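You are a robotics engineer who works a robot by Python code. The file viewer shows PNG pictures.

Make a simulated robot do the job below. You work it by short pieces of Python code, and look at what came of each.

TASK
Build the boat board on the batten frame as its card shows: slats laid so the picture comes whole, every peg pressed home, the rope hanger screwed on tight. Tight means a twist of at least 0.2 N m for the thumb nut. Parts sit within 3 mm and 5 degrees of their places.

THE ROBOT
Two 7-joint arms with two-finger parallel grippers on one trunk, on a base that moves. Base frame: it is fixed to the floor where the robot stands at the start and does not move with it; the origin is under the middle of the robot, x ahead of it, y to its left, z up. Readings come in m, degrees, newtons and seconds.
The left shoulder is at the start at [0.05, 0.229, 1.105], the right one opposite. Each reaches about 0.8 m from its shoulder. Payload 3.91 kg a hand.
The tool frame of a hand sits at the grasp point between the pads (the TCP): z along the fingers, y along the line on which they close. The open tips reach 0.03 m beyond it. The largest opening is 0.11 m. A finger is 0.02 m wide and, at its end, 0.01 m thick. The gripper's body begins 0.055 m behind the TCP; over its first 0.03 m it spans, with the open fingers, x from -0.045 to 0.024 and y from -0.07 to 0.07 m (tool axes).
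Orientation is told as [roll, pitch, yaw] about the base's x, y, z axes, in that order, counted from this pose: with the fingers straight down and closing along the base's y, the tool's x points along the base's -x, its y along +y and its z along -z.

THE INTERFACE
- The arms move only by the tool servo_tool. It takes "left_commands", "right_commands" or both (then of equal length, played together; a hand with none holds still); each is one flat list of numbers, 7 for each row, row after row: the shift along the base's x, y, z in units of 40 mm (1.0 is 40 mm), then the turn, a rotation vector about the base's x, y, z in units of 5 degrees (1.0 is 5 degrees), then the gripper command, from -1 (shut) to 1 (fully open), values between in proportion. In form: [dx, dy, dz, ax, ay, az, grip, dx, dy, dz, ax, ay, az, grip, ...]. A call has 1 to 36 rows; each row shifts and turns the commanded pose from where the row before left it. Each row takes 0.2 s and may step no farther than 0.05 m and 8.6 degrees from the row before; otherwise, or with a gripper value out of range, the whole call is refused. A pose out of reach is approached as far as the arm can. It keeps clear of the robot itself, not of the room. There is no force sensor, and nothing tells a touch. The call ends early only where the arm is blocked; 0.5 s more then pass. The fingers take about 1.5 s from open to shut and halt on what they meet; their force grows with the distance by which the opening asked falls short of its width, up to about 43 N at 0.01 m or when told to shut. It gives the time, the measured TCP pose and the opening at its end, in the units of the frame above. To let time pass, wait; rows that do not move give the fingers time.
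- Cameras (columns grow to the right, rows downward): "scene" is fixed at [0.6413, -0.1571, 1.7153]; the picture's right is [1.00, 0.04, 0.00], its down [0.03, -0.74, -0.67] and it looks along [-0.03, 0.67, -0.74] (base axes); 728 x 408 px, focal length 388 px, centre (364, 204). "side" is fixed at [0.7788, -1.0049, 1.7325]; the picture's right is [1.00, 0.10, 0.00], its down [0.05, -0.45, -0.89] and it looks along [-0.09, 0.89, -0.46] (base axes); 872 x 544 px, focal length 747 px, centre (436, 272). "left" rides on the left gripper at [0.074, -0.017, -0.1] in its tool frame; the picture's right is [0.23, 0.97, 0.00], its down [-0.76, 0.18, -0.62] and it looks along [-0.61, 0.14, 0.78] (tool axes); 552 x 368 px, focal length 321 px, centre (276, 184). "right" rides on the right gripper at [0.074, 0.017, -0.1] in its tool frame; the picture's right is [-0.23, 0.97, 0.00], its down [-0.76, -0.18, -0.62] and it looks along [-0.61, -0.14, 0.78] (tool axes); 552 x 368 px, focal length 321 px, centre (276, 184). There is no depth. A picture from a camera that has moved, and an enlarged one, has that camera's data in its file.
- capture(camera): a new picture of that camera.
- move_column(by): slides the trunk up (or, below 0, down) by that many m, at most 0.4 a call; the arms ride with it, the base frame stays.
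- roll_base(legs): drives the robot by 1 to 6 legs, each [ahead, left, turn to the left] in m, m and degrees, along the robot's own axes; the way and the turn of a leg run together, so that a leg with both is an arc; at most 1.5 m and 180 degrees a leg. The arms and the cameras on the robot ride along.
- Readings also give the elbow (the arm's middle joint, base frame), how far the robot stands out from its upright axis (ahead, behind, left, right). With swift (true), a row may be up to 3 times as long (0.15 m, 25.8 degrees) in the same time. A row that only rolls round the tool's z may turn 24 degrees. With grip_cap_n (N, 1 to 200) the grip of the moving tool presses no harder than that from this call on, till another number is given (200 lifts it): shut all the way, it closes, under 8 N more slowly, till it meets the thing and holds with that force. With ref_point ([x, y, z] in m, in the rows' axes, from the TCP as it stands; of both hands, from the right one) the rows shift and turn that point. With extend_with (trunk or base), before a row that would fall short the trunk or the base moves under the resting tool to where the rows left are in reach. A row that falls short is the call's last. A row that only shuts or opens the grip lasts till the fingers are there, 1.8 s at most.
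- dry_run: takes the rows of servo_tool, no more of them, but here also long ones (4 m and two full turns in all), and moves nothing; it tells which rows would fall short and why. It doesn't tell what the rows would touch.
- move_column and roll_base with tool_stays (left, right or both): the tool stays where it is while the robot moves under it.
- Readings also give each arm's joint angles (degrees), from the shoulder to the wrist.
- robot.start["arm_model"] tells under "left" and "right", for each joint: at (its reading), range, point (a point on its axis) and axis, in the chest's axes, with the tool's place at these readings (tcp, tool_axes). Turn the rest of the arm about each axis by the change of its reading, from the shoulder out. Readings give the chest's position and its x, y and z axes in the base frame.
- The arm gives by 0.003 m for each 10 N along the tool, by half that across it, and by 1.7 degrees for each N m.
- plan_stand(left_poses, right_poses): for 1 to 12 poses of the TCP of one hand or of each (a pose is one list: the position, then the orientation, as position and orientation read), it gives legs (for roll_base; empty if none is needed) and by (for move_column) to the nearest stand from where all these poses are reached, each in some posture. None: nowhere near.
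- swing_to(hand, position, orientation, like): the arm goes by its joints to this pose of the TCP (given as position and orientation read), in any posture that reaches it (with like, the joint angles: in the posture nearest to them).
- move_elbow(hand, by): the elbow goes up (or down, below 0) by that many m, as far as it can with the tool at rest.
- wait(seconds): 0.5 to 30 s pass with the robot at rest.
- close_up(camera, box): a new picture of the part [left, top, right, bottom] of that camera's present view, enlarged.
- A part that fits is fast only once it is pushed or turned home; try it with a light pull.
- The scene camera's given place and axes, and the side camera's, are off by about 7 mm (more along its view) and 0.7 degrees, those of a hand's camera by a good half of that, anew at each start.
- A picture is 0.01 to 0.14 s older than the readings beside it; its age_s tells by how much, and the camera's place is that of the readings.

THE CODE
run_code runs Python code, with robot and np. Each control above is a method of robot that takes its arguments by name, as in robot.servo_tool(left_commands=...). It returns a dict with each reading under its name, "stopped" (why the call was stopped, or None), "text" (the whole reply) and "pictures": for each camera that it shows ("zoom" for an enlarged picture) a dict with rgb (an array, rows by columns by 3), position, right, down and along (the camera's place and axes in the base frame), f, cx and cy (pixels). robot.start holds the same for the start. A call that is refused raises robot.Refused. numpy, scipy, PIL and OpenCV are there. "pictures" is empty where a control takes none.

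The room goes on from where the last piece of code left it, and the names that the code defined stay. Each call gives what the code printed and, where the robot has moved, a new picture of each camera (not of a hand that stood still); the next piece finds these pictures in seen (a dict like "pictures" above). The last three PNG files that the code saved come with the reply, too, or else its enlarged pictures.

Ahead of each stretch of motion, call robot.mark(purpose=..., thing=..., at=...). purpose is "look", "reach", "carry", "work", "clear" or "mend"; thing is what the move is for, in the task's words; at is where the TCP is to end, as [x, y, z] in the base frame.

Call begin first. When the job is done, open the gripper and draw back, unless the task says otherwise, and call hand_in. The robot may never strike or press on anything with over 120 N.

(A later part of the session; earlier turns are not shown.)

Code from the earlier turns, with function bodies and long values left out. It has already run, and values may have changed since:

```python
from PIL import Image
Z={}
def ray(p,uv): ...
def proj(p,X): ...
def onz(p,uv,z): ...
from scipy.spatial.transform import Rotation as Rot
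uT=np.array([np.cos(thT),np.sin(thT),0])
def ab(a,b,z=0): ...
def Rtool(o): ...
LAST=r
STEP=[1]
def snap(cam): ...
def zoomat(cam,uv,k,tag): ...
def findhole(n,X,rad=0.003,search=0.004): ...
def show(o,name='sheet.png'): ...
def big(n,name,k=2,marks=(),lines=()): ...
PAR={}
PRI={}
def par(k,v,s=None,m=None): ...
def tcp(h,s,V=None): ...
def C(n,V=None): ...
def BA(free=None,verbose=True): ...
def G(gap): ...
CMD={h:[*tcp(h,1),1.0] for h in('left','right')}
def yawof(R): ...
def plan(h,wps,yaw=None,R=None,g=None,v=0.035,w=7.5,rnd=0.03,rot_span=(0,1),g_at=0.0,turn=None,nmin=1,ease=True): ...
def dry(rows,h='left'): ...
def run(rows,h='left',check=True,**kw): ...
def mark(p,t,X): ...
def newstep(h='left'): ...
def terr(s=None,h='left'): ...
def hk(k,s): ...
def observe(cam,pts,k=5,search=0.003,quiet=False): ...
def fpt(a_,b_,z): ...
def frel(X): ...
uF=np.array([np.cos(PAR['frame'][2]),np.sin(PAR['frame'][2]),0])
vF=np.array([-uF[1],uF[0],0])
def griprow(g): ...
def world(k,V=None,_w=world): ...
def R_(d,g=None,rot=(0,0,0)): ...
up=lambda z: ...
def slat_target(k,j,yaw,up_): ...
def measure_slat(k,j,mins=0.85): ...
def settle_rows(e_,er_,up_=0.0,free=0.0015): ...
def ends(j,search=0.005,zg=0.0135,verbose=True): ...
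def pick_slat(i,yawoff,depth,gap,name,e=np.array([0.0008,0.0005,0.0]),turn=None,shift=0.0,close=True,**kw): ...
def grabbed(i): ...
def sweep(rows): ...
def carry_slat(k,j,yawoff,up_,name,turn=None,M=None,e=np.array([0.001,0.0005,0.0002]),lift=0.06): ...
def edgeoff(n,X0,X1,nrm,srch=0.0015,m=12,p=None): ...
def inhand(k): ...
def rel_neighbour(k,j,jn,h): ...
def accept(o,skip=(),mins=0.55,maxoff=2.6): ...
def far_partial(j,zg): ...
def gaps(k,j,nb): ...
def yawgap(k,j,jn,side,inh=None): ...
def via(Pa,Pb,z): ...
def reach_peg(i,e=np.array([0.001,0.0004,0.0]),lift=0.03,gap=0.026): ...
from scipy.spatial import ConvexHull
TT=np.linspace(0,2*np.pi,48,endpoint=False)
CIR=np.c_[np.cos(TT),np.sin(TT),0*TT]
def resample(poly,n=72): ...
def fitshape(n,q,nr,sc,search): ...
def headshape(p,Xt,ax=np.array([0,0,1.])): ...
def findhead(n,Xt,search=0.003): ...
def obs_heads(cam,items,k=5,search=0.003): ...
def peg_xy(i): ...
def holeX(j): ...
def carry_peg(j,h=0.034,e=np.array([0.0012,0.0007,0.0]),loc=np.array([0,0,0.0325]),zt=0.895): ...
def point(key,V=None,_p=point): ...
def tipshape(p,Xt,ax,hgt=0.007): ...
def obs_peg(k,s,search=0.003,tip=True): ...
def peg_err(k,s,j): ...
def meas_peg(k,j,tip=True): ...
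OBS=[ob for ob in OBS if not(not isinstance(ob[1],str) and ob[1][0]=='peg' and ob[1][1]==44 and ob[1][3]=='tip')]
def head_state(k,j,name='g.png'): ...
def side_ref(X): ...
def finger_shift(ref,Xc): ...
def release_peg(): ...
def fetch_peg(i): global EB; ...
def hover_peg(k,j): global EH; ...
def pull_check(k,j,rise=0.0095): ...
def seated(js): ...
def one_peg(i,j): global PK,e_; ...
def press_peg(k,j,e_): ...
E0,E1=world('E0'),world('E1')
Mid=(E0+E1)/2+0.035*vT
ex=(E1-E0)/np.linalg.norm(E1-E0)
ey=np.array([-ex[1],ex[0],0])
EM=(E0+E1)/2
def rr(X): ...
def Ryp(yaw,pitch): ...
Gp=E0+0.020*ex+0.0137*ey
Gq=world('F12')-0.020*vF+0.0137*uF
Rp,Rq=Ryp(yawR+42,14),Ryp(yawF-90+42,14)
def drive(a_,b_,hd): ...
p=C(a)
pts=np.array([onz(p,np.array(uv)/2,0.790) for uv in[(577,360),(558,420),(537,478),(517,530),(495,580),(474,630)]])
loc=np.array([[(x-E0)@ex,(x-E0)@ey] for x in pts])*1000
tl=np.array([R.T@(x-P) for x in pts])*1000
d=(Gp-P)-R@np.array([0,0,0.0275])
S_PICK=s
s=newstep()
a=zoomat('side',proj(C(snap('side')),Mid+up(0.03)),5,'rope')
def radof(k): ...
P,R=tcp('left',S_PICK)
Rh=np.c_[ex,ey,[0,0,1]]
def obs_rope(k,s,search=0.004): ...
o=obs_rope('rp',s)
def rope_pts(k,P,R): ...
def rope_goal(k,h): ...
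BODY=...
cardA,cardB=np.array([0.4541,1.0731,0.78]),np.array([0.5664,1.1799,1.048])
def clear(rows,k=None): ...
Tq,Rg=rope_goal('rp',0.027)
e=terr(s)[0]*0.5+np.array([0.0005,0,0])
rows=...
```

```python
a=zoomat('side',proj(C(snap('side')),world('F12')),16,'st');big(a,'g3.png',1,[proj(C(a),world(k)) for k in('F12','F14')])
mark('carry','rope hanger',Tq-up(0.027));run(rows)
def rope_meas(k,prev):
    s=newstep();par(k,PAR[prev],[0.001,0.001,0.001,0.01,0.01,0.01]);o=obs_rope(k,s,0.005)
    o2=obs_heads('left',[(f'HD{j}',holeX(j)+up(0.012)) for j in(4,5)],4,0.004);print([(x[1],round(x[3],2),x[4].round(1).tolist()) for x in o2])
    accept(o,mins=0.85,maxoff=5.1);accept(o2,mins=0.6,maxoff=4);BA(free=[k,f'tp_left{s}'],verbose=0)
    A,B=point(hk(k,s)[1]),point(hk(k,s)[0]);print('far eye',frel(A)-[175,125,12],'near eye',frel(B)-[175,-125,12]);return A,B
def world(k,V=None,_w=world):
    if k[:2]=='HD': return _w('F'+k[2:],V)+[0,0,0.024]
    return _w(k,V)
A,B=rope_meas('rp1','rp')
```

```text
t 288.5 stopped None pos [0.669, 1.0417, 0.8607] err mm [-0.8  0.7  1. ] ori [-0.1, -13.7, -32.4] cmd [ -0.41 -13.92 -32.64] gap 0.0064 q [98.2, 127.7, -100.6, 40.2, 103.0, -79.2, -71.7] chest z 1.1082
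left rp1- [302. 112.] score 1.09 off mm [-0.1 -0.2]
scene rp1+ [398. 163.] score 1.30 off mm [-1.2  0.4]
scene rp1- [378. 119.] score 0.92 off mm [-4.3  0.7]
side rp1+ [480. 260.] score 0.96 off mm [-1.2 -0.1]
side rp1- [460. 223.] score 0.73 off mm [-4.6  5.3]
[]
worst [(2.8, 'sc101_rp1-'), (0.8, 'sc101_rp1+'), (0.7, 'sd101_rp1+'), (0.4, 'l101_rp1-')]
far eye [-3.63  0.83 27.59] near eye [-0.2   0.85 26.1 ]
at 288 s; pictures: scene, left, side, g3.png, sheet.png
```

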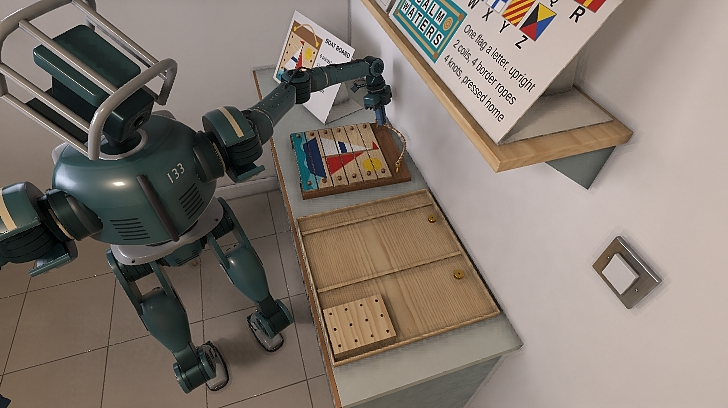

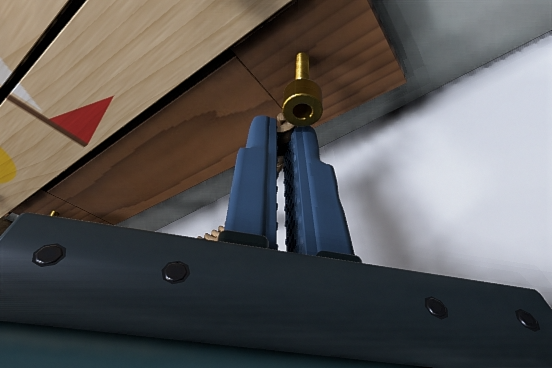

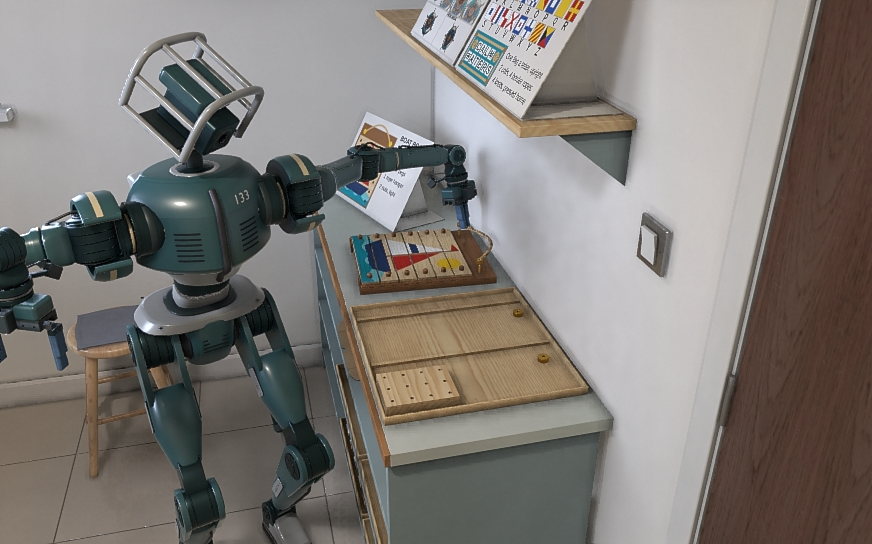

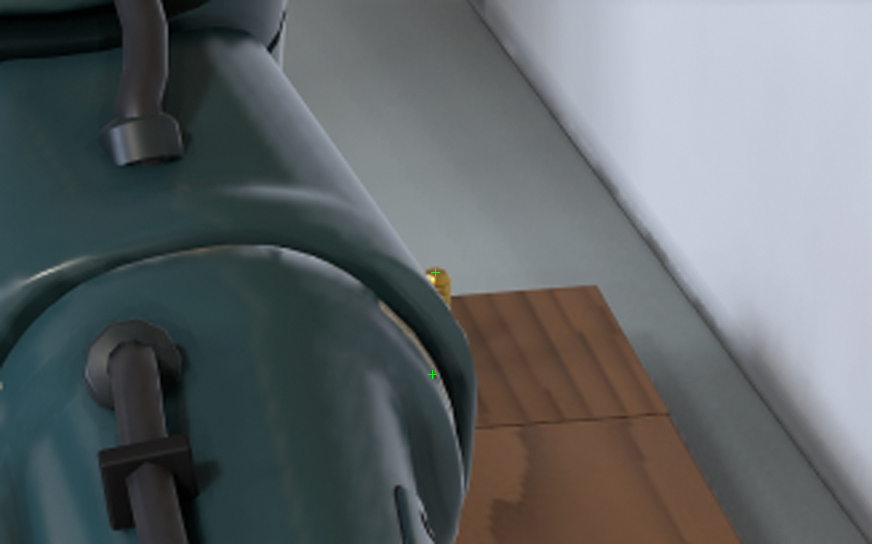

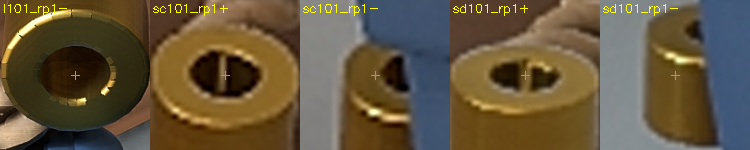

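```python
OBS=[ob for ob in OBS if ob[0]!='sc101_rp1-']
def studshape(p,Xb,hgt):
    pts=np.r_[proj(p,Xb+0.003*CIR),proj(p,Xb+0.003*CIR+up(0.04))];q,nr=resample(pts[ConvexHull(pts).vertices],240);a,b=proj(p,Xb),proj(p,Xb+up(hgt));d=(b-a)/np.linalg.norm(b-a)
    m=(q-a)@d<np.linalg.norm(b-a);q,nr=q[m],nr[m];end=np.abs(nr@d)>0.3;return np.r_[q,q[end]],np.r_[nr,nr[end]]
def obs_stud(key,hgt=0.010,search=0.003,name='stud.png'):
    Xb=world(key);n=zoomat('left',proj(C(snap('left')),Xb+up(0.012)),4,key);p=C(n);sc=p['f']/((Xb-p['position'])@p['along']);q,nr=studshape(p,Xb,hgt);c,v=fitshape(n,q,nr,sc,search)
    big(n,name,1.5,(q+c)[::4]);print('stud',round(v,2),(c/sc*1000).round(2));return [(n,key,proj(p,Xb)+c,v,c/sc*1000,sc)]
s=STEP[0];PAR['rp1']=PRI['rp1'][0].copy();PAR[f'tp_left{s}']*=0
o=obs_stud('F14');accept(o,maxoff=3.1);BA(free=['rp1',f'tp_left{s}'],verbose=0)
def eyes(k,s):
    A,B=point(hk(k,s)[1]),point(hk(k,s)[0]);print('far eye',frel(A)-[175,125,12],'near eye',frel(B)-[175,-125,12]);return A,B
A,B=eyes('rp1',s);print(terr(),PAR['rp1']-PAR['rp'])
```

```text
stud 1.02 [0.54 0.13]
worst [(0.5, 'sc101_rp1+'), (0.4, 'sd101_rp1+'), (0.0, 'l101_rp1-'), (0.0, 'l101_F14')]
far eye [-0.49  0.42 27.26] near eye [-0.29  0.43 26.39]
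(array([0.0005, 0.0001, 0.0009]), array([0.3497, 0.0037, 0.1998])) [ 0.0003 -0.0004 -0.      0.0051 -0.0007 -0.0012]
at 288 s; pictures: stud.png
```

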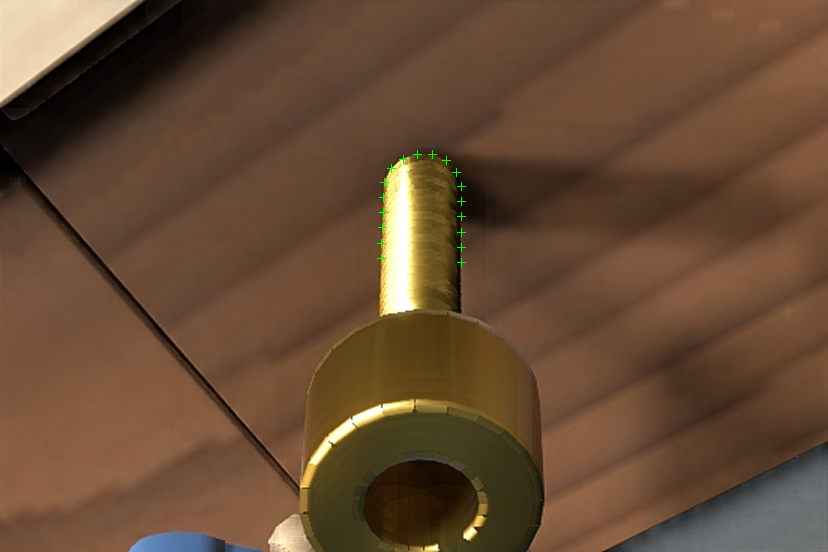

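```python
run(np.array([R_(0.0003*uF-0.0003*vF+up(-0.003)),R_(up(-0.003)),R_(up(-0.002)),R_(up(-0.002))]))
def rope_meas(k,prev):
    s=newstep();par(k,PAR[prev],[0.001,0.001,0.001,0.02,0.02,0.02]);ks=hk(k,s)
    o=observe('left',[ks[1]],k=4,search=0.002)+observe('scene',[ks[0]],k=6,search=0.005)+observe('side',[ks[0]],k=6,search=0.005);show(o)
    accept(o,mins=0.85,maxoff=5.1);accept(obs_stud('F14',0.005),maxoff=3.1);BA(free=[k,f'tp_left{s}'],verbose=0);print(terr()[0]);return eyes(k,s)
A,B=rope_meas('rp2','rp1')
a=zoomat('side',proj(C(snap('side')),world('F13')),14,'st');big(a,'g3.png',1)
```

```text
t 289.6 stopped None pos [0.6706, 1.0412, 0.8501] err mm [0.5 0.4 0.4] ori [-0.2, -13.8, -32.7] cmd [ -0.41 -13.92 -32.64] gap 0.0064 q [100.0, 127.5, -102.1, 39.6, 102.6, -78.4, -72.2] chest z 1.1082
left rp2- [302. 111.] score 1.23 off mm [-0.  0.]
scene rp2+ [398. 166.] score 1.29 off mm [-0.6  0.3]
side rp2+ [480. 263.] score 0.96 off mm [-0.3  0.4]
stud 1.09 [-0.16  1.26]
worst [(0.4, 'sc102_rp2+'), (0.3, 'sd102_rp2+'), (0.2, 'l102_F14'), (0.0, 'l102_rp2-')]
[0.0004 0.0002 0.0001]
far eye [-0.16  0.08 16.3 ] near eye [-0.26  0.08 16.15]
at 290 s; pictures: scene, left, side, sheet.png, stud.png, g3.png
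```

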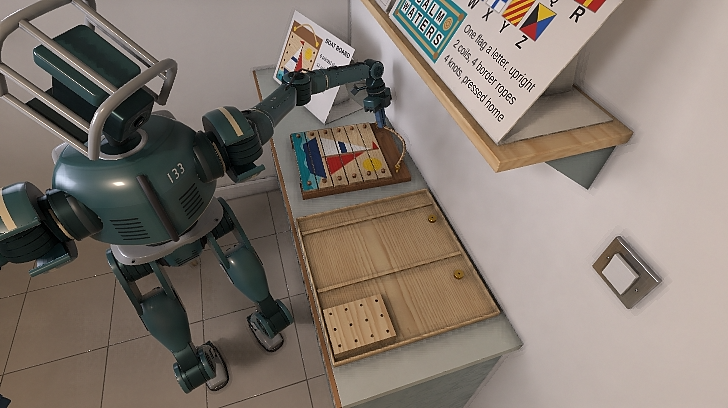

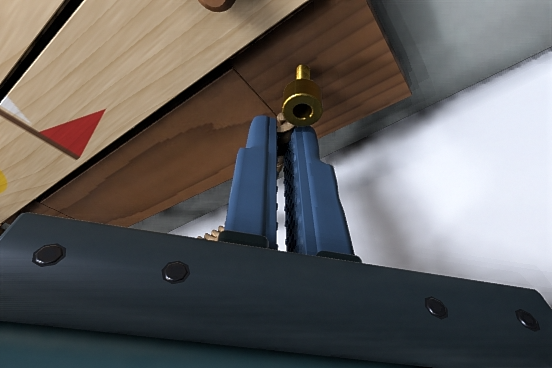

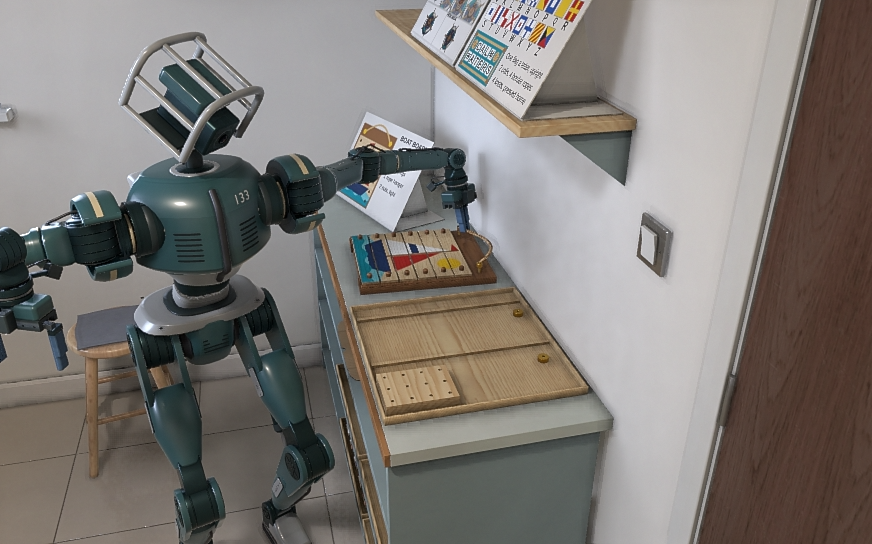

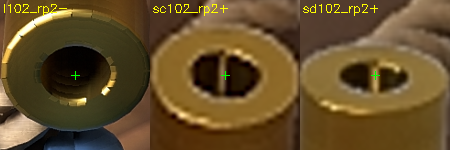

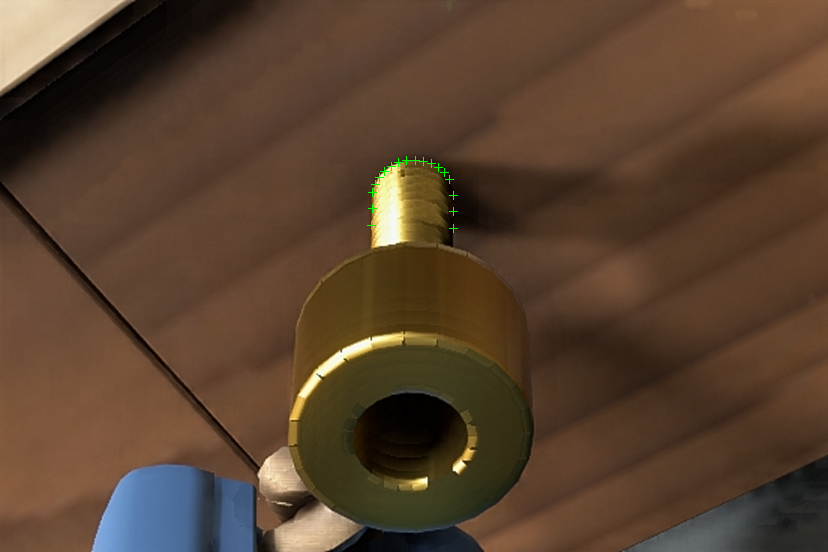

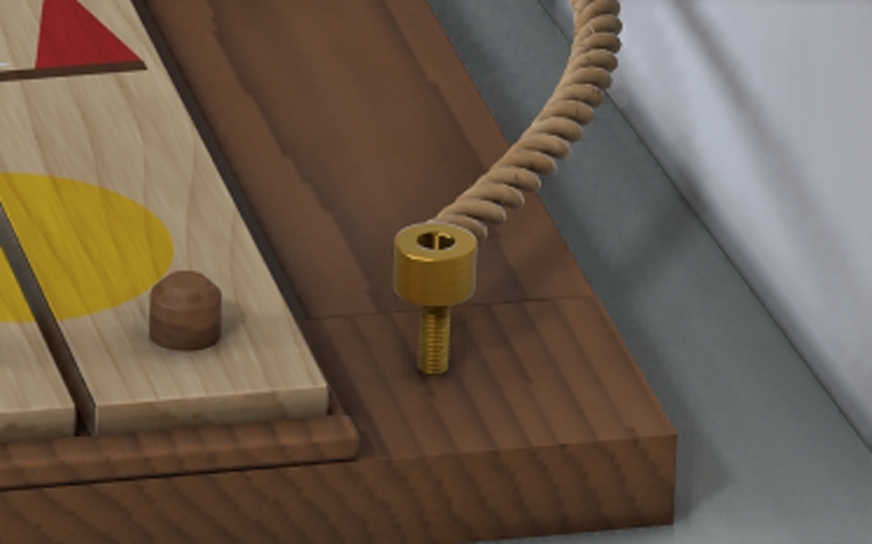

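```python
run(np.array([R_(up(-0.004))]*3+[R_(up(-0.0025)),R_(up(-0.0017))]))
s=newstep();print(terr()[0])
a=zoomat('side',proj(C(snap('side')),world('F13')),14,'st');p=C(a);big(a,'g3.png',1,[],[proj(p,world('F15')+0.008*CIR+up(z)) for z in(0,0.012)])
b=zoomat('left',(300,105),4,'st');p=C(b);big(b,'g.png',1.5,[],[proj(p,world('F14')+0.008*CIR+up(z)) for z in(0,0.012)])
```

```text
t 290.9 stopped None pos [0.6704, 1.0396, 0.8335] err mm [ 0.3 -1.2  0. ] ori [-0.2, -13.9, -32.6] cmd [ -0.41 -13.92 -32.64] gap 0.0064 q [103.0, 127.0, -104.6, 37.9, 101.9, -77.2, -73.2] chest z 1.1082
[ 0.0017 -0.0016  0.0008]
at 291 s; pictures: scene, left, side, g3.png, g.png
```

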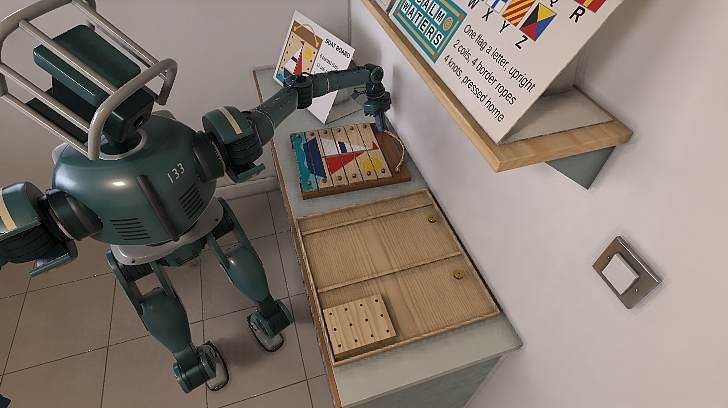

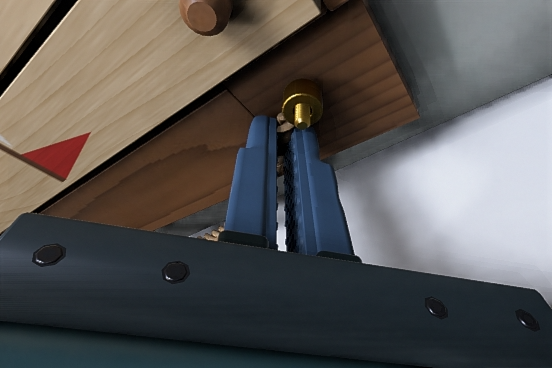

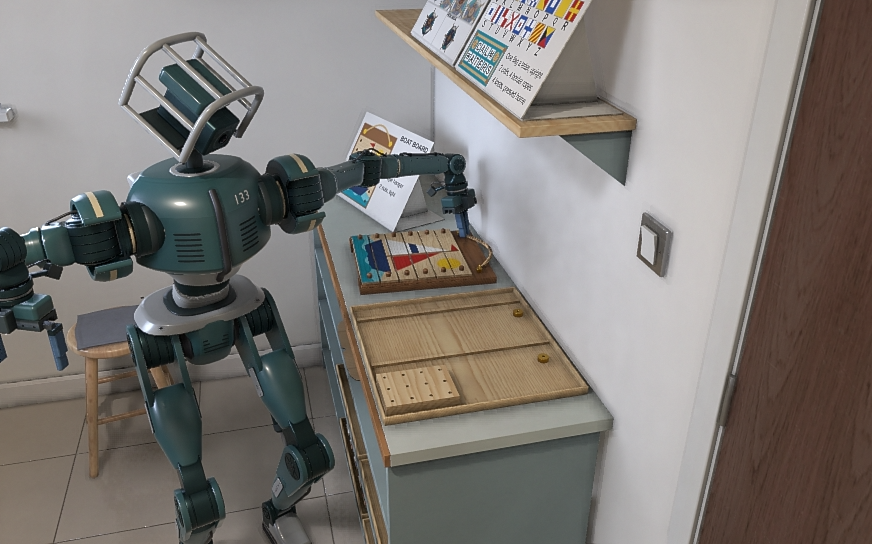

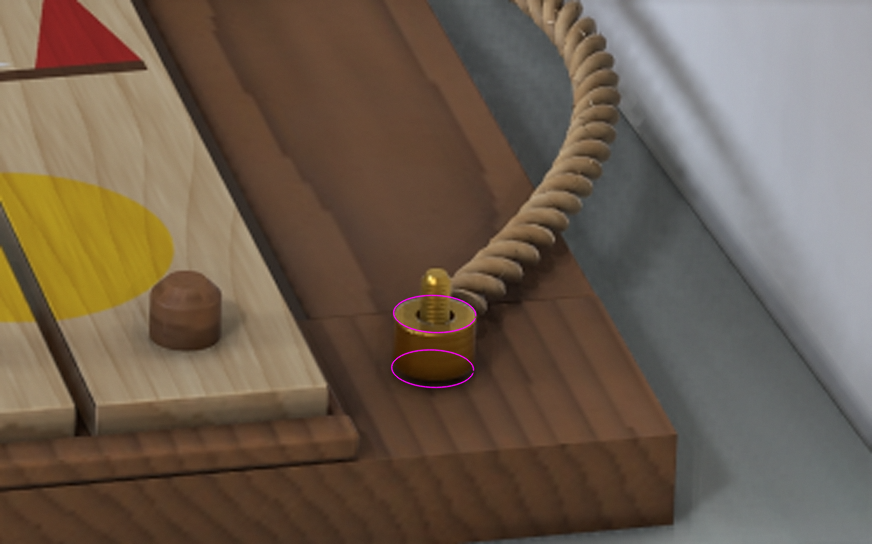

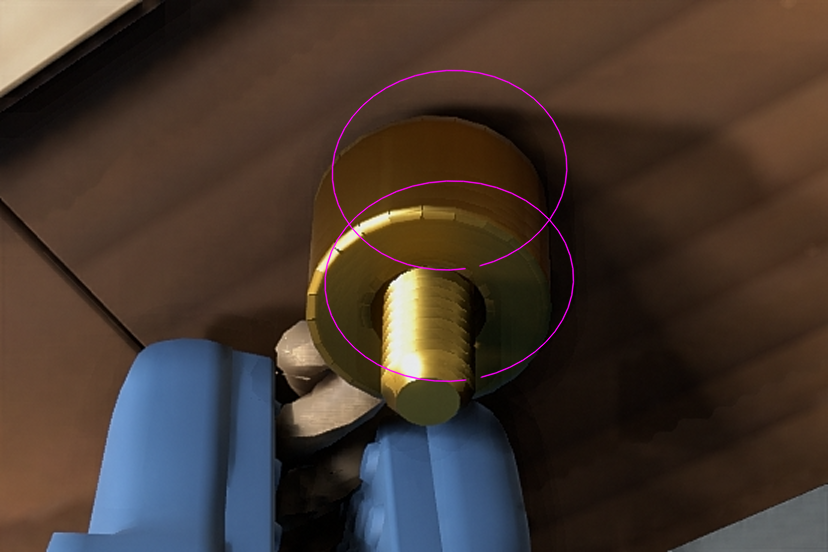

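```python
P0_,R0_=tcp('left',0)
for uv,yy in(((577,205),0.016),((569,95),0.016),((552,248),-0.016),((557,125),-0.016)):
    o_,d_=ray(C('sd_lf'),uv);X=o_+d_*(P0_[1]+yy-o_[1])/d_[1];print((X-P0_)*1000)
for uv,yy in(((476,130),0.0),((478,255),0.0)):
    o_,d_=ray(C('sd_lg'),uv);X=o_+d_*(P0_[1]+yy-o_[1])/d_[1];print('wrist',(X-P0_)*1000)
P0=CMD['left'][0];Rn=Rtool([0,0,19.9])
TN=world('N0')+up(0.0305-0.009)
rows=plan('left',[P0-CMD['left'][1][:,2]*0.035,ab(0.955,0.60,0.875),ab(0.97,0.36,0.875),TN-0.008*uT+up(0.04),TN-0.003*uT+up(0.016)],R=Rn,g=G(0.037),g_at=0.3,rot_span=(0.12,0.75),rnd=0.04,v=0.035)
rows[:,6]=np.where(rows[:,6]<-0.9,G(0.017),rows[:,6]);print(len(rows),dry(rows));clear(rows)
```

```text
[44.5182 16.     59.3602]
[44.88   16.     91.6531]
[ 46.235 -16.     60.449]
[ 50.5078 -16.      96.1677]
wrist [ 40.6479   0.     189.9589]
wrist [ 36.3182   0.     127.8704]
18 every row is in reach
hand to wall 6.6 mm, to card edge 45 mm
at 291 s; pictures: scene, side
```

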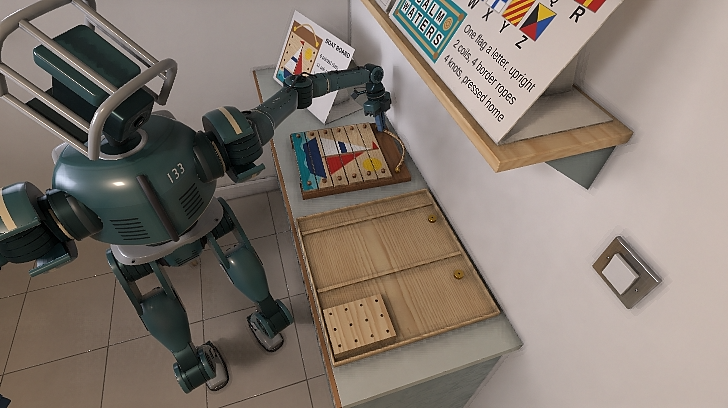

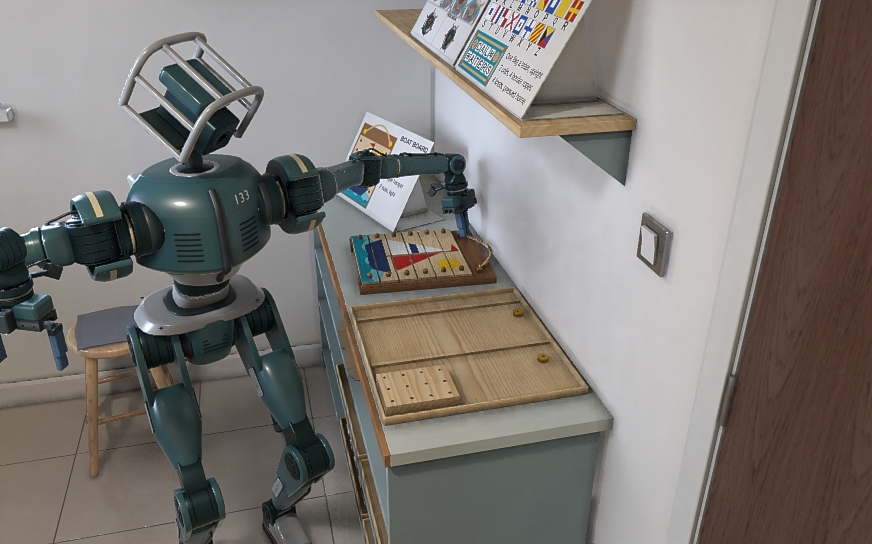

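```python
mark('clear','rope hanger',P0+up(0.035));run(griprow(G(0.017)),check=False)
CMD['left'][2]=G(0.017)
mark('reach','thumb nut',TN);run(rows)
s=newstep();o=observe('left',['N0']);accept(o,mins=0.7,maxoff=3.1);BA(free=[f'tp_left{s}'],verbose=0);print(terr())
P,R=tcp('left',s);print('nut top in tool',R.T@(world('N0')-P)*1000)
a=zoomat('left',(283,115),3,'g');big(a,'g.png',1.5)
b=zoomat('scene',proj(C(snap('scene')),fpt(0.175,0,0.01)),5,'v');big(b,'g2.png',1.4)
```

```text
t 291.5 stopped None pos [0.6704, 1.0396, 0.8336] err mm [ 0.3 -1.2  0.1] ori [-0.2, -13.9, -32.6] cmd [ -0.41 -13.92 -32.64] gap 0.0174 q [103.0, 127.0, -104.6, 37.9, 101.9, -77.2, -73.2] chest z 1.1082
t 295.4 stopped None pos [0.8314, 0.6184, 0.8338] err mm [-1.7  1.4  0.1] ori [-0.1, 0.2, 20.0] cmd [-0.  -0.  19.9] gap 0.0375 q [75.2, 88.4, -91.1, 70.4, 95.3, -74.9, 51.1] chest z 1.1082
left N0 [277. 136.] score 1.59 off mm [ 0.3 -0. ]
worst [(0.1, 'l104_N0')]
(array([ 0.0005,  0.0007, -0.0003]), array([-0.1828,  0.1324,  0.0857]))
nut top in tool [-2.4147 -0.4412 37.2308]
at 295 s; pictures: scene, left, side, g.png, g2.png
```

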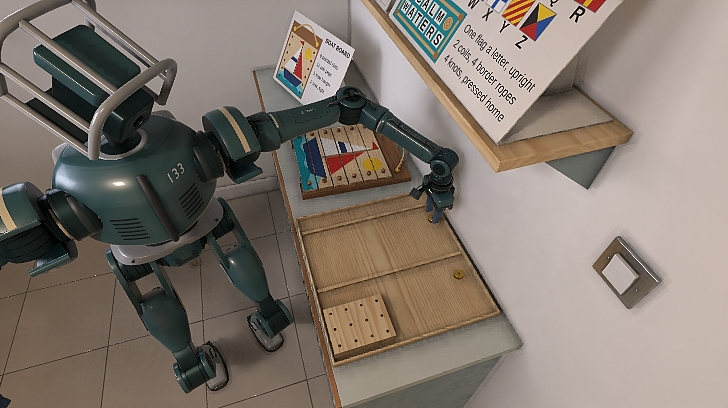

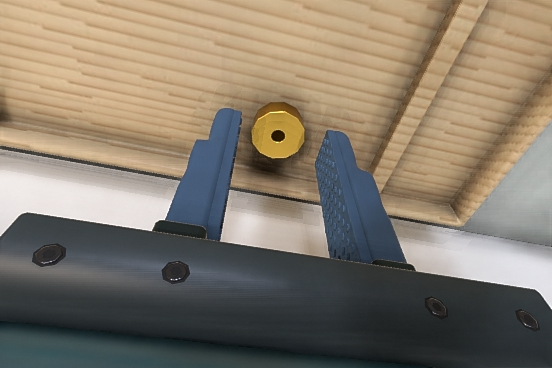

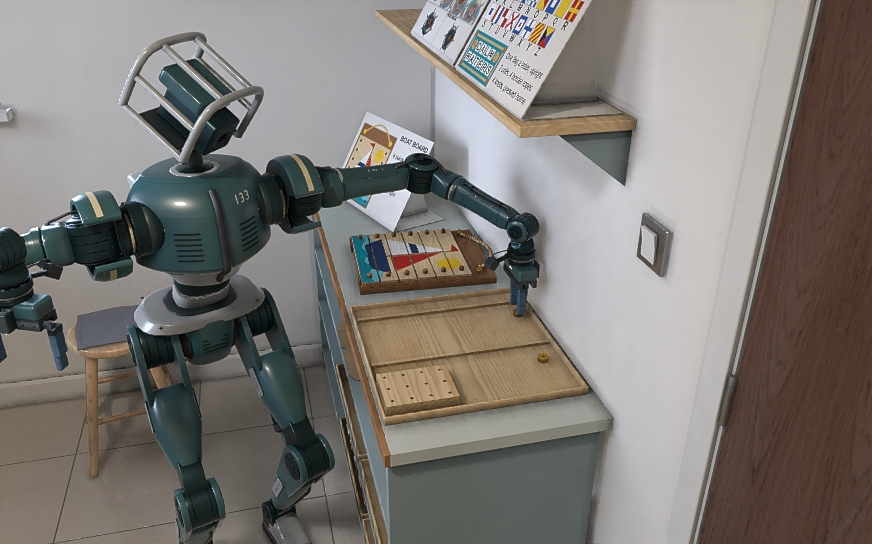

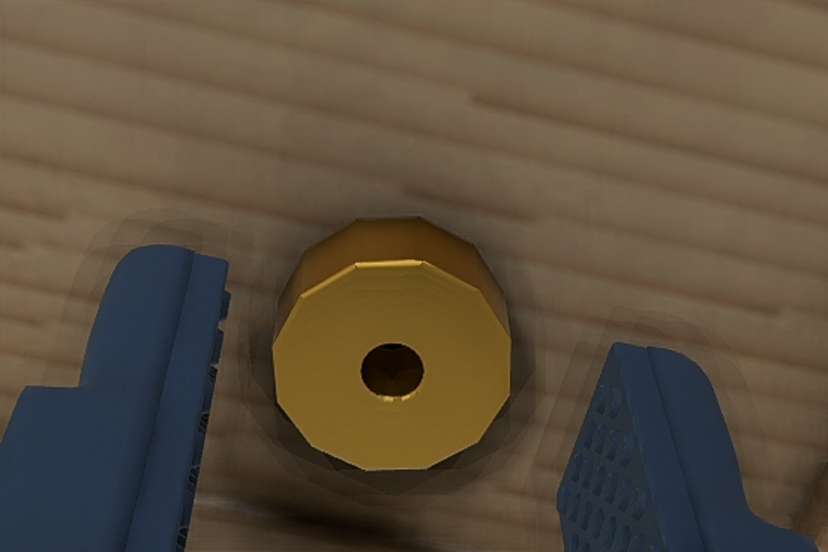

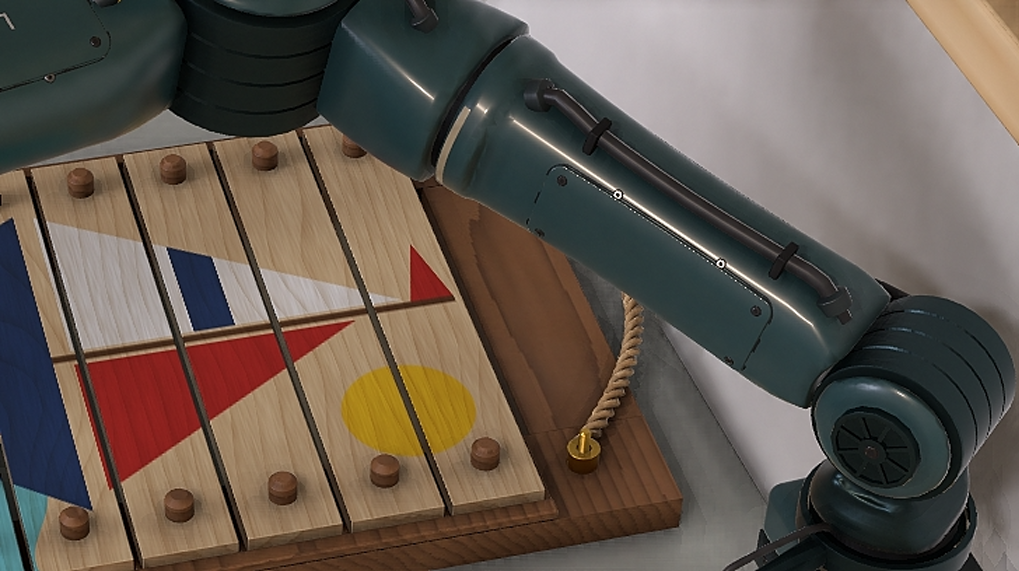

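```python
d=(world('N0')-P)-R@np.array([0,0,0.0215])
run(np.array([R_(0.85*d*[1,1,0]+up(-0.004)),R_(up((d[2]+0.004)/2)),R_(up((d[2]+0.004)/2))]))
assert LAST['left_position'][2]-CMD['left'][0][2]<0.0025
run(griprow(-1),grip_cap_n=20)
def nutkey(k,s): return ('held','left',s,k,(1e-9,0,0))
s=newstep();P,R=tcp('left',s);par('nutA',[0,0,(R.T@(world('N0')-P))[2],0,0,0],[0.001,0.0002,0.0006,1e-4,1e-4,1e-4])
o=observe('left',[nutkey('nutA',s)],k=4);accept(o,mins=0.8);BA(free=['nutA'],verbose=0);print(PAR['nutA'])
YS=140.0;Rs=Rtool([0,0,YS]);Tn=world('F15')+up(0.021+0.004+0.012)-Rs@PAR['nutA'][:3]-np.array([0.0005,0.0004,0]);P0=CMD['left'][0]
rows=plan('left',[P0+up(0.03)-0.003*uT,ab(0.955,0.36,0.877),Tn+up(0.022),Tn],R=Rs,rot_span=(0.2,0.9),rnd=0.03,v=0.03,w=8.3);print(len(rows),dry(rows));clear(rows)
```

```text
t 296.4 stopped None pos [0.8339, 0.6198, 0.8172] err mm [-1.2  2.5 -0.7] ori [-0.2, 0.1, 20.0] cmd [-0.  -0.  19.9] gap 0.0375 q [73.4, 87.3, -92.1, 68.9, 96.4, -72.3, 50.3] chest z 1.1082
t 297.6 stopped None pos [0.8338, 0.6198, 0.8172] err mm [-1.3  2.5 -0.7] ori [-0.2, 0.2, 20.0] cmd [-0.  -0.  19.9] gap 0.0247 q [73.4, 87.3, -92.1, 68.9, 96.4, -72.3, 50.3] chest z 1.1082
left nutA+ [281. 150.] score 1.48 off mm [-0.2  0.3]
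worst [(0.2, 'l105_nutA+')]
[-0.0003 -0.0001  0.0214  0.     -0.     -0.    ]
24 every row is in reach
hand to wall 4.8 mm, to card edge 330 mm
at 298 s; pictures: scene, left, side, 1550_zoom.png
```

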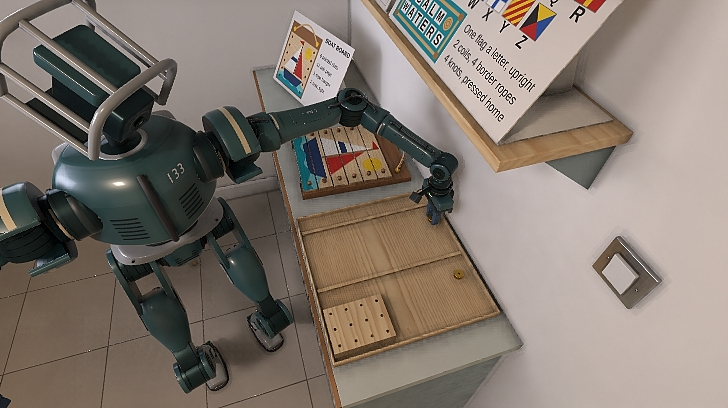

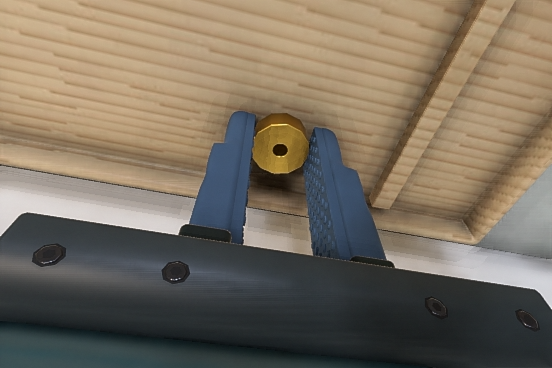

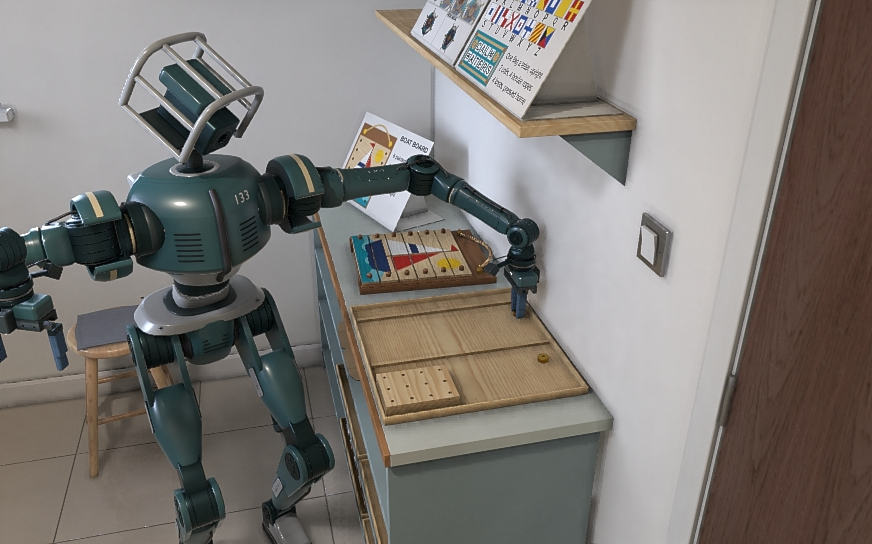

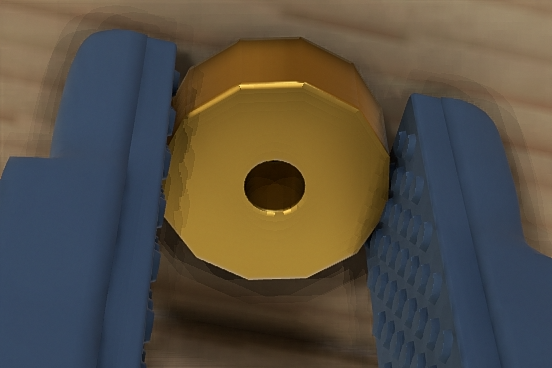

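```python
import inspect
print(np.round(np.array(rows).reshape(-1,7),2))
print(CMD['left'], Tn, YS)
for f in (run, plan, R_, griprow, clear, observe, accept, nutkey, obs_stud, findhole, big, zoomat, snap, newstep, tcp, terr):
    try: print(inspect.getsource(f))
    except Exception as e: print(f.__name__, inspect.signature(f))
```

```text
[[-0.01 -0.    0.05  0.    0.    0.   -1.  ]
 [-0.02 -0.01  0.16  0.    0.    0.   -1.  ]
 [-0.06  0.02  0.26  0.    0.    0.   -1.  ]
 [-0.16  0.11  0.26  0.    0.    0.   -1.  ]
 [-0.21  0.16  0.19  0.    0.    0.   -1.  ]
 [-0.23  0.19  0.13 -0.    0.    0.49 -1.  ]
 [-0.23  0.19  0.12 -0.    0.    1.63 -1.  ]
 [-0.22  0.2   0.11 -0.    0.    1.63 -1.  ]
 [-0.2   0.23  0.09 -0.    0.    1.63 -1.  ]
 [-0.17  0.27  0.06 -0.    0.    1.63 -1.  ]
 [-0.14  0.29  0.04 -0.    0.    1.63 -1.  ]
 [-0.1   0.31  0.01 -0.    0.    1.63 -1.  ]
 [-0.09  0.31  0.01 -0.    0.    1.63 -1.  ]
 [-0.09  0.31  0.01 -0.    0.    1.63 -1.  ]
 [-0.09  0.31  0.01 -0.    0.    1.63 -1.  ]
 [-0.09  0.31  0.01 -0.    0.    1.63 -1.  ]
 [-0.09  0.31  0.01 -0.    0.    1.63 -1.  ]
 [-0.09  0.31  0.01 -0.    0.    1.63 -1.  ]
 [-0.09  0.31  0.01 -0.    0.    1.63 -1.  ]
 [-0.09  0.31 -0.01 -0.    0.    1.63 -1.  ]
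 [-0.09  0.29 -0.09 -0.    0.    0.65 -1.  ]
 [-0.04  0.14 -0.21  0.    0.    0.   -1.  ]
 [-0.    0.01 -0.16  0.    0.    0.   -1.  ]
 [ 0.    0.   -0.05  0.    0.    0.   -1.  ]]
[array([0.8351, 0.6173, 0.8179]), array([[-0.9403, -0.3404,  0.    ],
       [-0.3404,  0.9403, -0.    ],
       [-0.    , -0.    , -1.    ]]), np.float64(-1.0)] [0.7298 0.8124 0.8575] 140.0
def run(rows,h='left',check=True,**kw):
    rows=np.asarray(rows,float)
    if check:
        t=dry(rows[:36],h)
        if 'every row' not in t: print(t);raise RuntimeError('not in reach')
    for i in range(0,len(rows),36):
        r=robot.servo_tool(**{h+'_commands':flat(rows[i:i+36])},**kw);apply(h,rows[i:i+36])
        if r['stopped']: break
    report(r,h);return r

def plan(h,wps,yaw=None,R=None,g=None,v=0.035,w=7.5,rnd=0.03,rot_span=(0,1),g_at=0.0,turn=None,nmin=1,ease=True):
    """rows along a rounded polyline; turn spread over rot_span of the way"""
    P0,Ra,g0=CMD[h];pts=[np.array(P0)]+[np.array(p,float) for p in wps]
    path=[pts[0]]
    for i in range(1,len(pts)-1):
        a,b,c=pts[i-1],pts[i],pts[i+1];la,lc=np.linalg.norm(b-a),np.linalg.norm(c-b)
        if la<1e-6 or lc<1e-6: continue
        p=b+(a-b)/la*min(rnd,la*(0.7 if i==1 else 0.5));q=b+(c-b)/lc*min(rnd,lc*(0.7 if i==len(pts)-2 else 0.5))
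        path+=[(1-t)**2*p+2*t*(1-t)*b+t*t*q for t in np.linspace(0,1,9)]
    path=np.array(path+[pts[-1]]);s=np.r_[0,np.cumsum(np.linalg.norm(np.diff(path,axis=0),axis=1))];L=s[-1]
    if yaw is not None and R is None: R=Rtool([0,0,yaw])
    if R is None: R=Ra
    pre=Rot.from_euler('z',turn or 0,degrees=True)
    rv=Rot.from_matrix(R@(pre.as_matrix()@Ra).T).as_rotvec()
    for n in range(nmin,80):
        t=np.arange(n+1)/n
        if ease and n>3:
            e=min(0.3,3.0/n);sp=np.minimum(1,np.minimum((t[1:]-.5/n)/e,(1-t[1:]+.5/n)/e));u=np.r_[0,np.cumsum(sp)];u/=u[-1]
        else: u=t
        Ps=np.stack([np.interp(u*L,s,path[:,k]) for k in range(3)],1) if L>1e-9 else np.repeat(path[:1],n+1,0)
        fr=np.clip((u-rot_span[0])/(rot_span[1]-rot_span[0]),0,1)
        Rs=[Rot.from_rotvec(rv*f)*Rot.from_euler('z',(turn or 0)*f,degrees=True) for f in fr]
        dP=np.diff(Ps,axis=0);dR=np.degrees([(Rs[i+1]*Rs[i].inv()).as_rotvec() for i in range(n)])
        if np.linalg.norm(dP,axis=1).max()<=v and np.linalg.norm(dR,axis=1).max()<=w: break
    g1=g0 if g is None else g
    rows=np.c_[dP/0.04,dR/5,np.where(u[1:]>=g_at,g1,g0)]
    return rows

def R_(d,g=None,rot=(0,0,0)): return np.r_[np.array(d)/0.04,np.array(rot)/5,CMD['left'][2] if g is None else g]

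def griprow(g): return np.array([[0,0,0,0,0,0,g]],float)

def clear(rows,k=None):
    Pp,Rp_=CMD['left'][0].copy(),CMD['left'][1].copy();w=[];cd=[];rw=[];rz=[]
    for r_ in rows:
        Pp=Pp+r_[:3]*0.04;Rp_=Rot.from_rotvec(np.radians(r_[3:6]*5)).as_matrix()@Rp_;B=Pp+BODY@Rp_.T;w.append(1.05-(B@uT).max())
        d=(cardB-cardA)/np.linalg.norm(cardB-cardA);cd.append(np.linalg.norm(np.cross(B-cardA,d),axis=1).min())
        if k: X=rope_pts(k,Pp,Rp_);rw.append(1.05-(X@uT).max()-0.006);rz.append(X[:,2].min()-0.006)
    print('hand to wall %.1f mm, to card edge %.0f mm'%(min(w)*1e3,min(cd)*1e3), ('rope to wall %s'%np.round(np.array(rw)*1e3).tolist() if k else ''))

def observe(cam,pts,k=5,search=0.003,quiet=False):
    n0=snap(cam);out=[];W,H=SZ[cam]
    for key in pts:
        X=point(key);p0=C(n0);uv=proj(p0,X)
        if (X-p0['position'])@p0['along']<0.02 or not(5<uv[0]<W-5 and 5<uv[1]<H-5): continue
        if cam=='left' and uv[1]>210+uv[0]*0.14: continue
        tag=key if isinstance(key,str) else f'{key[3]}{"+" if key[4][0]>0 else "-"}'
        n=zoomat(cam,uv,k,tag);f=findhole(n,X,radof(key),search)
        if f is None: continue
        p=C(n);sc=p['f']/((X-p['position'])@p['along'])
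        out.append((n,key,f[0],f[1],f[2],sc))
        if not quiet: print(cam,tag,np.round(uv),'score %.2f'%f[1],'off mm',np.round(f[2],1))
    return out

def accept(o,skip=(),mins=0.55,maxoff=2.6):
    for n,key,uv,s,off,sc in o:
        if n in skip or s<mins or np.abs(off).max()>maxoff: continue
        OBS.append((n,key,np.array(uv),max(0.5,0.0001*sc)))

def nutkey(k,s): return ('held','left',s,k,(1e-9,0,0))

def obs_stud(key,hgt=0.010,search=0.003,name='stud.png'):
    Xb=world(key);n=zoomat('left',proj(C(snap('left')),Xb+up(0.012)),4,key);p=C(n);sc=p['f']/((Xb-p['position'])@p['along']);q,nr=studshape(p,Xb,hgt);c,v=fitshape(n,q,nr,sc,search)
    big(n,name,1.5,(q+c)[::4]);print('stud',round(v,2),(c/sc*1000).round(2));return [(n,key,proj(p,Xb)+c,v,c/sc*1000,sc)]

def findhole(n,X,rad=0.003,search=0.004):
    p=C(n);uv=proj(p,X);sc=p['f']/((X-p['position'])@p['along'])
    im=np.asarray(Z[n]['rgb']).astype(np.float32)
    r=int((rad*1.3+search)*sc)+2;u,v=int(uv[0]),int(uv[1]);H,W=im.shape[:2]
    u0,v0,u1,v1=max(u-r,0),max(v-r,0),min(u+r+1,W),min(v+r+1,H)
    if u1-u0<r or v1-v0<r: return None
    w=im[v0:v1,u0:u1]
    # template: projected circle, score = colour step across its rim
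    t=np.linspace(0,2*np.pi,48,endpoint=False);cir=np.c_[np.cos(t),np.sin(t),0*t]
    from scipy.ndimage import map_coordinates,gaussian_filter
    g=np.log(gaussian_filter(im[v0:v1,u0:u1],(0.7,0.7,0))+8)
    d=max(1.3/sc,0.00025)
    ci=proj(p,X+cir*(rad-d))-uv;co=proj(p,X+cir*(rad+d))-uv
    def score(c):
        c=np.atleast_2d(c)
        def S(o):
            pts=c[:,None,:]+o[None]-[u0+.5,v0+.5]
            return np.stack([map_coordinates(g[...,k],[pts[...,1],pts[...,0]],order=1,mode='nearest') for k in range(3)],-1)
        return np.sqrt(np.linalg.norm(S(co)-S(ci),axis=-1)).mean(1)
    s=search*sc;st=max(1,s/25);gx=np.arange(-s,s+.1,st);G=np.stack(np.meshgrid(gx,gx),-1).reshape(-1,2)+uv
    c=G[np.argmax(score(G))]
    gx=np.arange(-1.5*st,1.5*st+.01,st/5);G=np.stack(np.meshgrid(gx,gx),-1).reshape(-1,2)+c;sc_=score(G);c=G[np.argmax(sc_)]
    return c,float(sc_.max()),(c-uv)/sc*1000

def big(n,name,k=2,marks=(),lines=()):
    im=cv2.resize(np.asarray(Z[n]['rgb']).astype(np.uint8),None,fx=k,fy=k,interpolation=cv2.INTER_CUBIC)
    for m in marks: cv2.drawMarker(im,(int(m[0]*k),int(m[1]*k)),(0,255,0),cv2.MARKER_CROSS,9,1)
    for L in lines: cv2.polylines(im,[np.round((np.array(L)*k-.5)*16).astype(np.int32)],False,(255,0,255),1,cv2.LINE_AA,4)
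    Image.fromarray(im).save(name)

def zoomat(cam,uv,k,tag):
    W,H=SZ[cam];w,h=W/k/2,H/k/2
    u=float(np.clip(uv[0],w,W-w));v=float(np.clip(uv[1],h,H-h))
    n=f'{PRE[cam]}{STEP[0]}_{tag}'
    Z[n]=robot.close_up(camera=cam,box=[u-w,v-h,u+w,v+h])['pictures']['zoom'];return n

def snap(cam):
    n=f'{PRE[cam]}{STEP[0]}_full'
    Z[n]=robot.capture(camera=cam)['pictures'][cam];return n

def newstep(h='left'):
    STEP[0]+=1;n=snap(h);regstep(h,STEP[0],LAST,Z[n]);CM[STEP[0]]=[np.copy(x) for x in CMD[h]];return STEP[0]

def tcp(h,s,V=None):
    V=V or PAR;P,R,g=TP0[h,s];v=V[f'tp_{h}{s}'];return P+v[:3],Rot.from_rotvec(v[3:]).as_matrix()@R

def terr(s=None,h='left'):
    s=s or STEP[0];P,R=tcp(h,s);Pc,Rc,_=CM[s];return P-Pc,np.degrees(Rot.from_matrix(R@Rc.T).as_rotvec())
at 298 s; pictures: none, as the robot has not moved
```

```python
mark('carry','thumb nut',Tn)
run(rows)
s=newstep();print(s,terr())
kk=nutkey('nutA',s);print(point(kk))
print(LAST['text'])
```

```text
t 302.7 stopped None pos [0.7294, 0.8139, 0.8583] err mm [-0.4  1.5  0.8] ori [-0.3, -0.1, 140.2] cmd [  0.   0. 140.] gap 0.0247 q [79.5, 120.3, -98.3, 84.8, 96.8, -73.1, 153.1] chest z 1.108
106 (array([0.0007, 0.0015, 0.0003]), array([ 0.2784, -0.1949,  0.1645]))
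[0.7303 0.8143 0.8363]
time_s: 302.7
left_position: [0.7294, 0.8139, 0.8583]
left_orientation: [-0.3, -0.1, 140.2]
left_finger_gap: 0.0247
left_joint angles: [79.5, 120.3, -98.3, 84.8, 96.8, -73.1, 153.1]
left_elbow: [0.4444, 0.8585, 1.129]
right_position: [-0.0231, 0.0096, 1.0186]
right_orientation: [-0.3, 0.0, -95.0]
right_finger_gap: 0.1102
right_joint angles: [99.7, 100.1, -75.6, 131.5, -74.9, 109.1, -101.0]
right_elbow: [-0.2902, 0.1054, 1.1064]
left joints allow a turn about the tool's z of: [320.0, -20.0]
trunk travel left (down, up): [-0.327, 0.176]
robot x, y, heading: [0.1113, 0.4638, -49.7]
stands out: [0.317, 0.295, 0.756, 0.6]
chest position: [0.1129, 0.4634, 1.108]
chest axes: [[0.6448, -0.7644, 0.0], [0.7644, 0.6448, -0.0001], [0.0001, 0.0001, 1.0]]
at 303 s; pictures: scene, left, side
```

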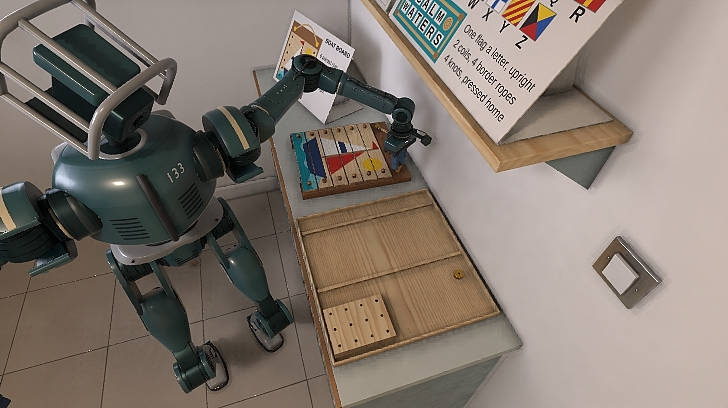

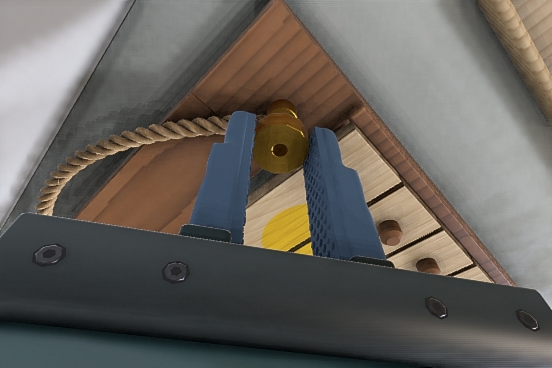

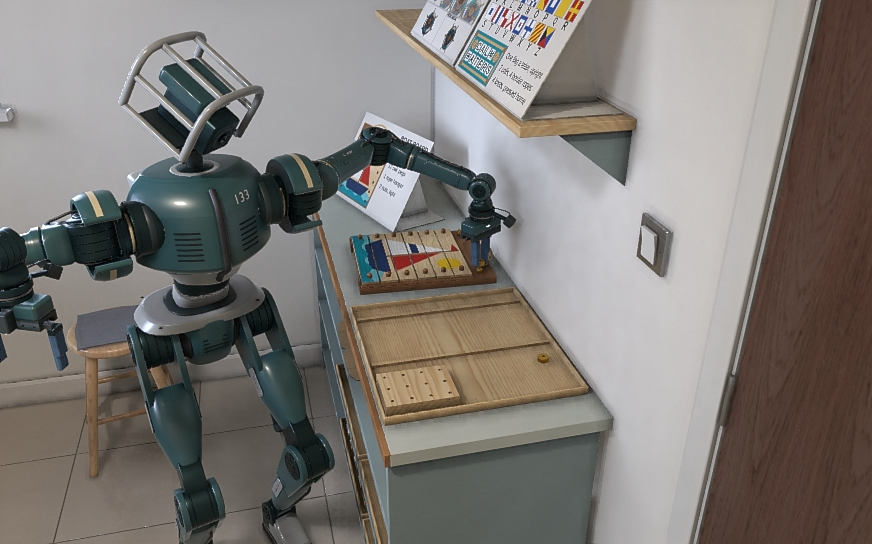

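```python
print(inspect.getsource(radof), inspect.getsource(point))
Xn=point(kk)
for cam in ('left','side','scene'):
    n0=snap(cam);n=zoomat(cam,proj(C(n0),Xn-up(0.012)),4 if cam=='left' else 6,'nut')
    p=C(n);S=world('F13')
    L=[proj(p,Xn+CIR*0.013),proj(p,Xn+CIR*0.0034),proj(p,S+CIR*0.003),proj(p,world('F15')+up(0.011)+CIR*0.008)]
    if cam=='left': big(n,f'{cam}.png',2,lines=L)
    else:
        im=np.asarray(Z[n]['rgb']);uv=proj(p,Xn-up(0.012));big(n,'t.png',4,lines=L);I=Image.open('t.png');I.crop((int(uv[0]*4-500),int(uv[1]*4-400),int(uv[0]*4+500),int(uv[1]*4+400))).save(f'{cam}.png')
```

```text
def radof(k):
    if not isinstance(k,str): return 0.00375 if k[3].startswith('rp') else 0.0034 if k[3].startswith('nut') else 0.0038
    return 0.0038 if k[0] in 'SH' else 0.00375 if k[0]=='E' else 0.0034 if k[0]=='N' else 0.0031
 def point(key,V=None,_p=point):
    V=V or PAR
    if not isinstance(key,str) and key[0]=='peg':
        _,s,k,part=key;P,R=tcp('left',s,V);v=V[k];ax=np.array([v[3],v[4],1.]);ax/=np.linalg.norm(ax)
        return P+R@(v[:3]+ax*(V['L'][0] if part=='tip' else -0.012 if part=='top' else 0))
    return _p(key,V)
at 303 s; pictures: left.png, side.png, scene.png
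```

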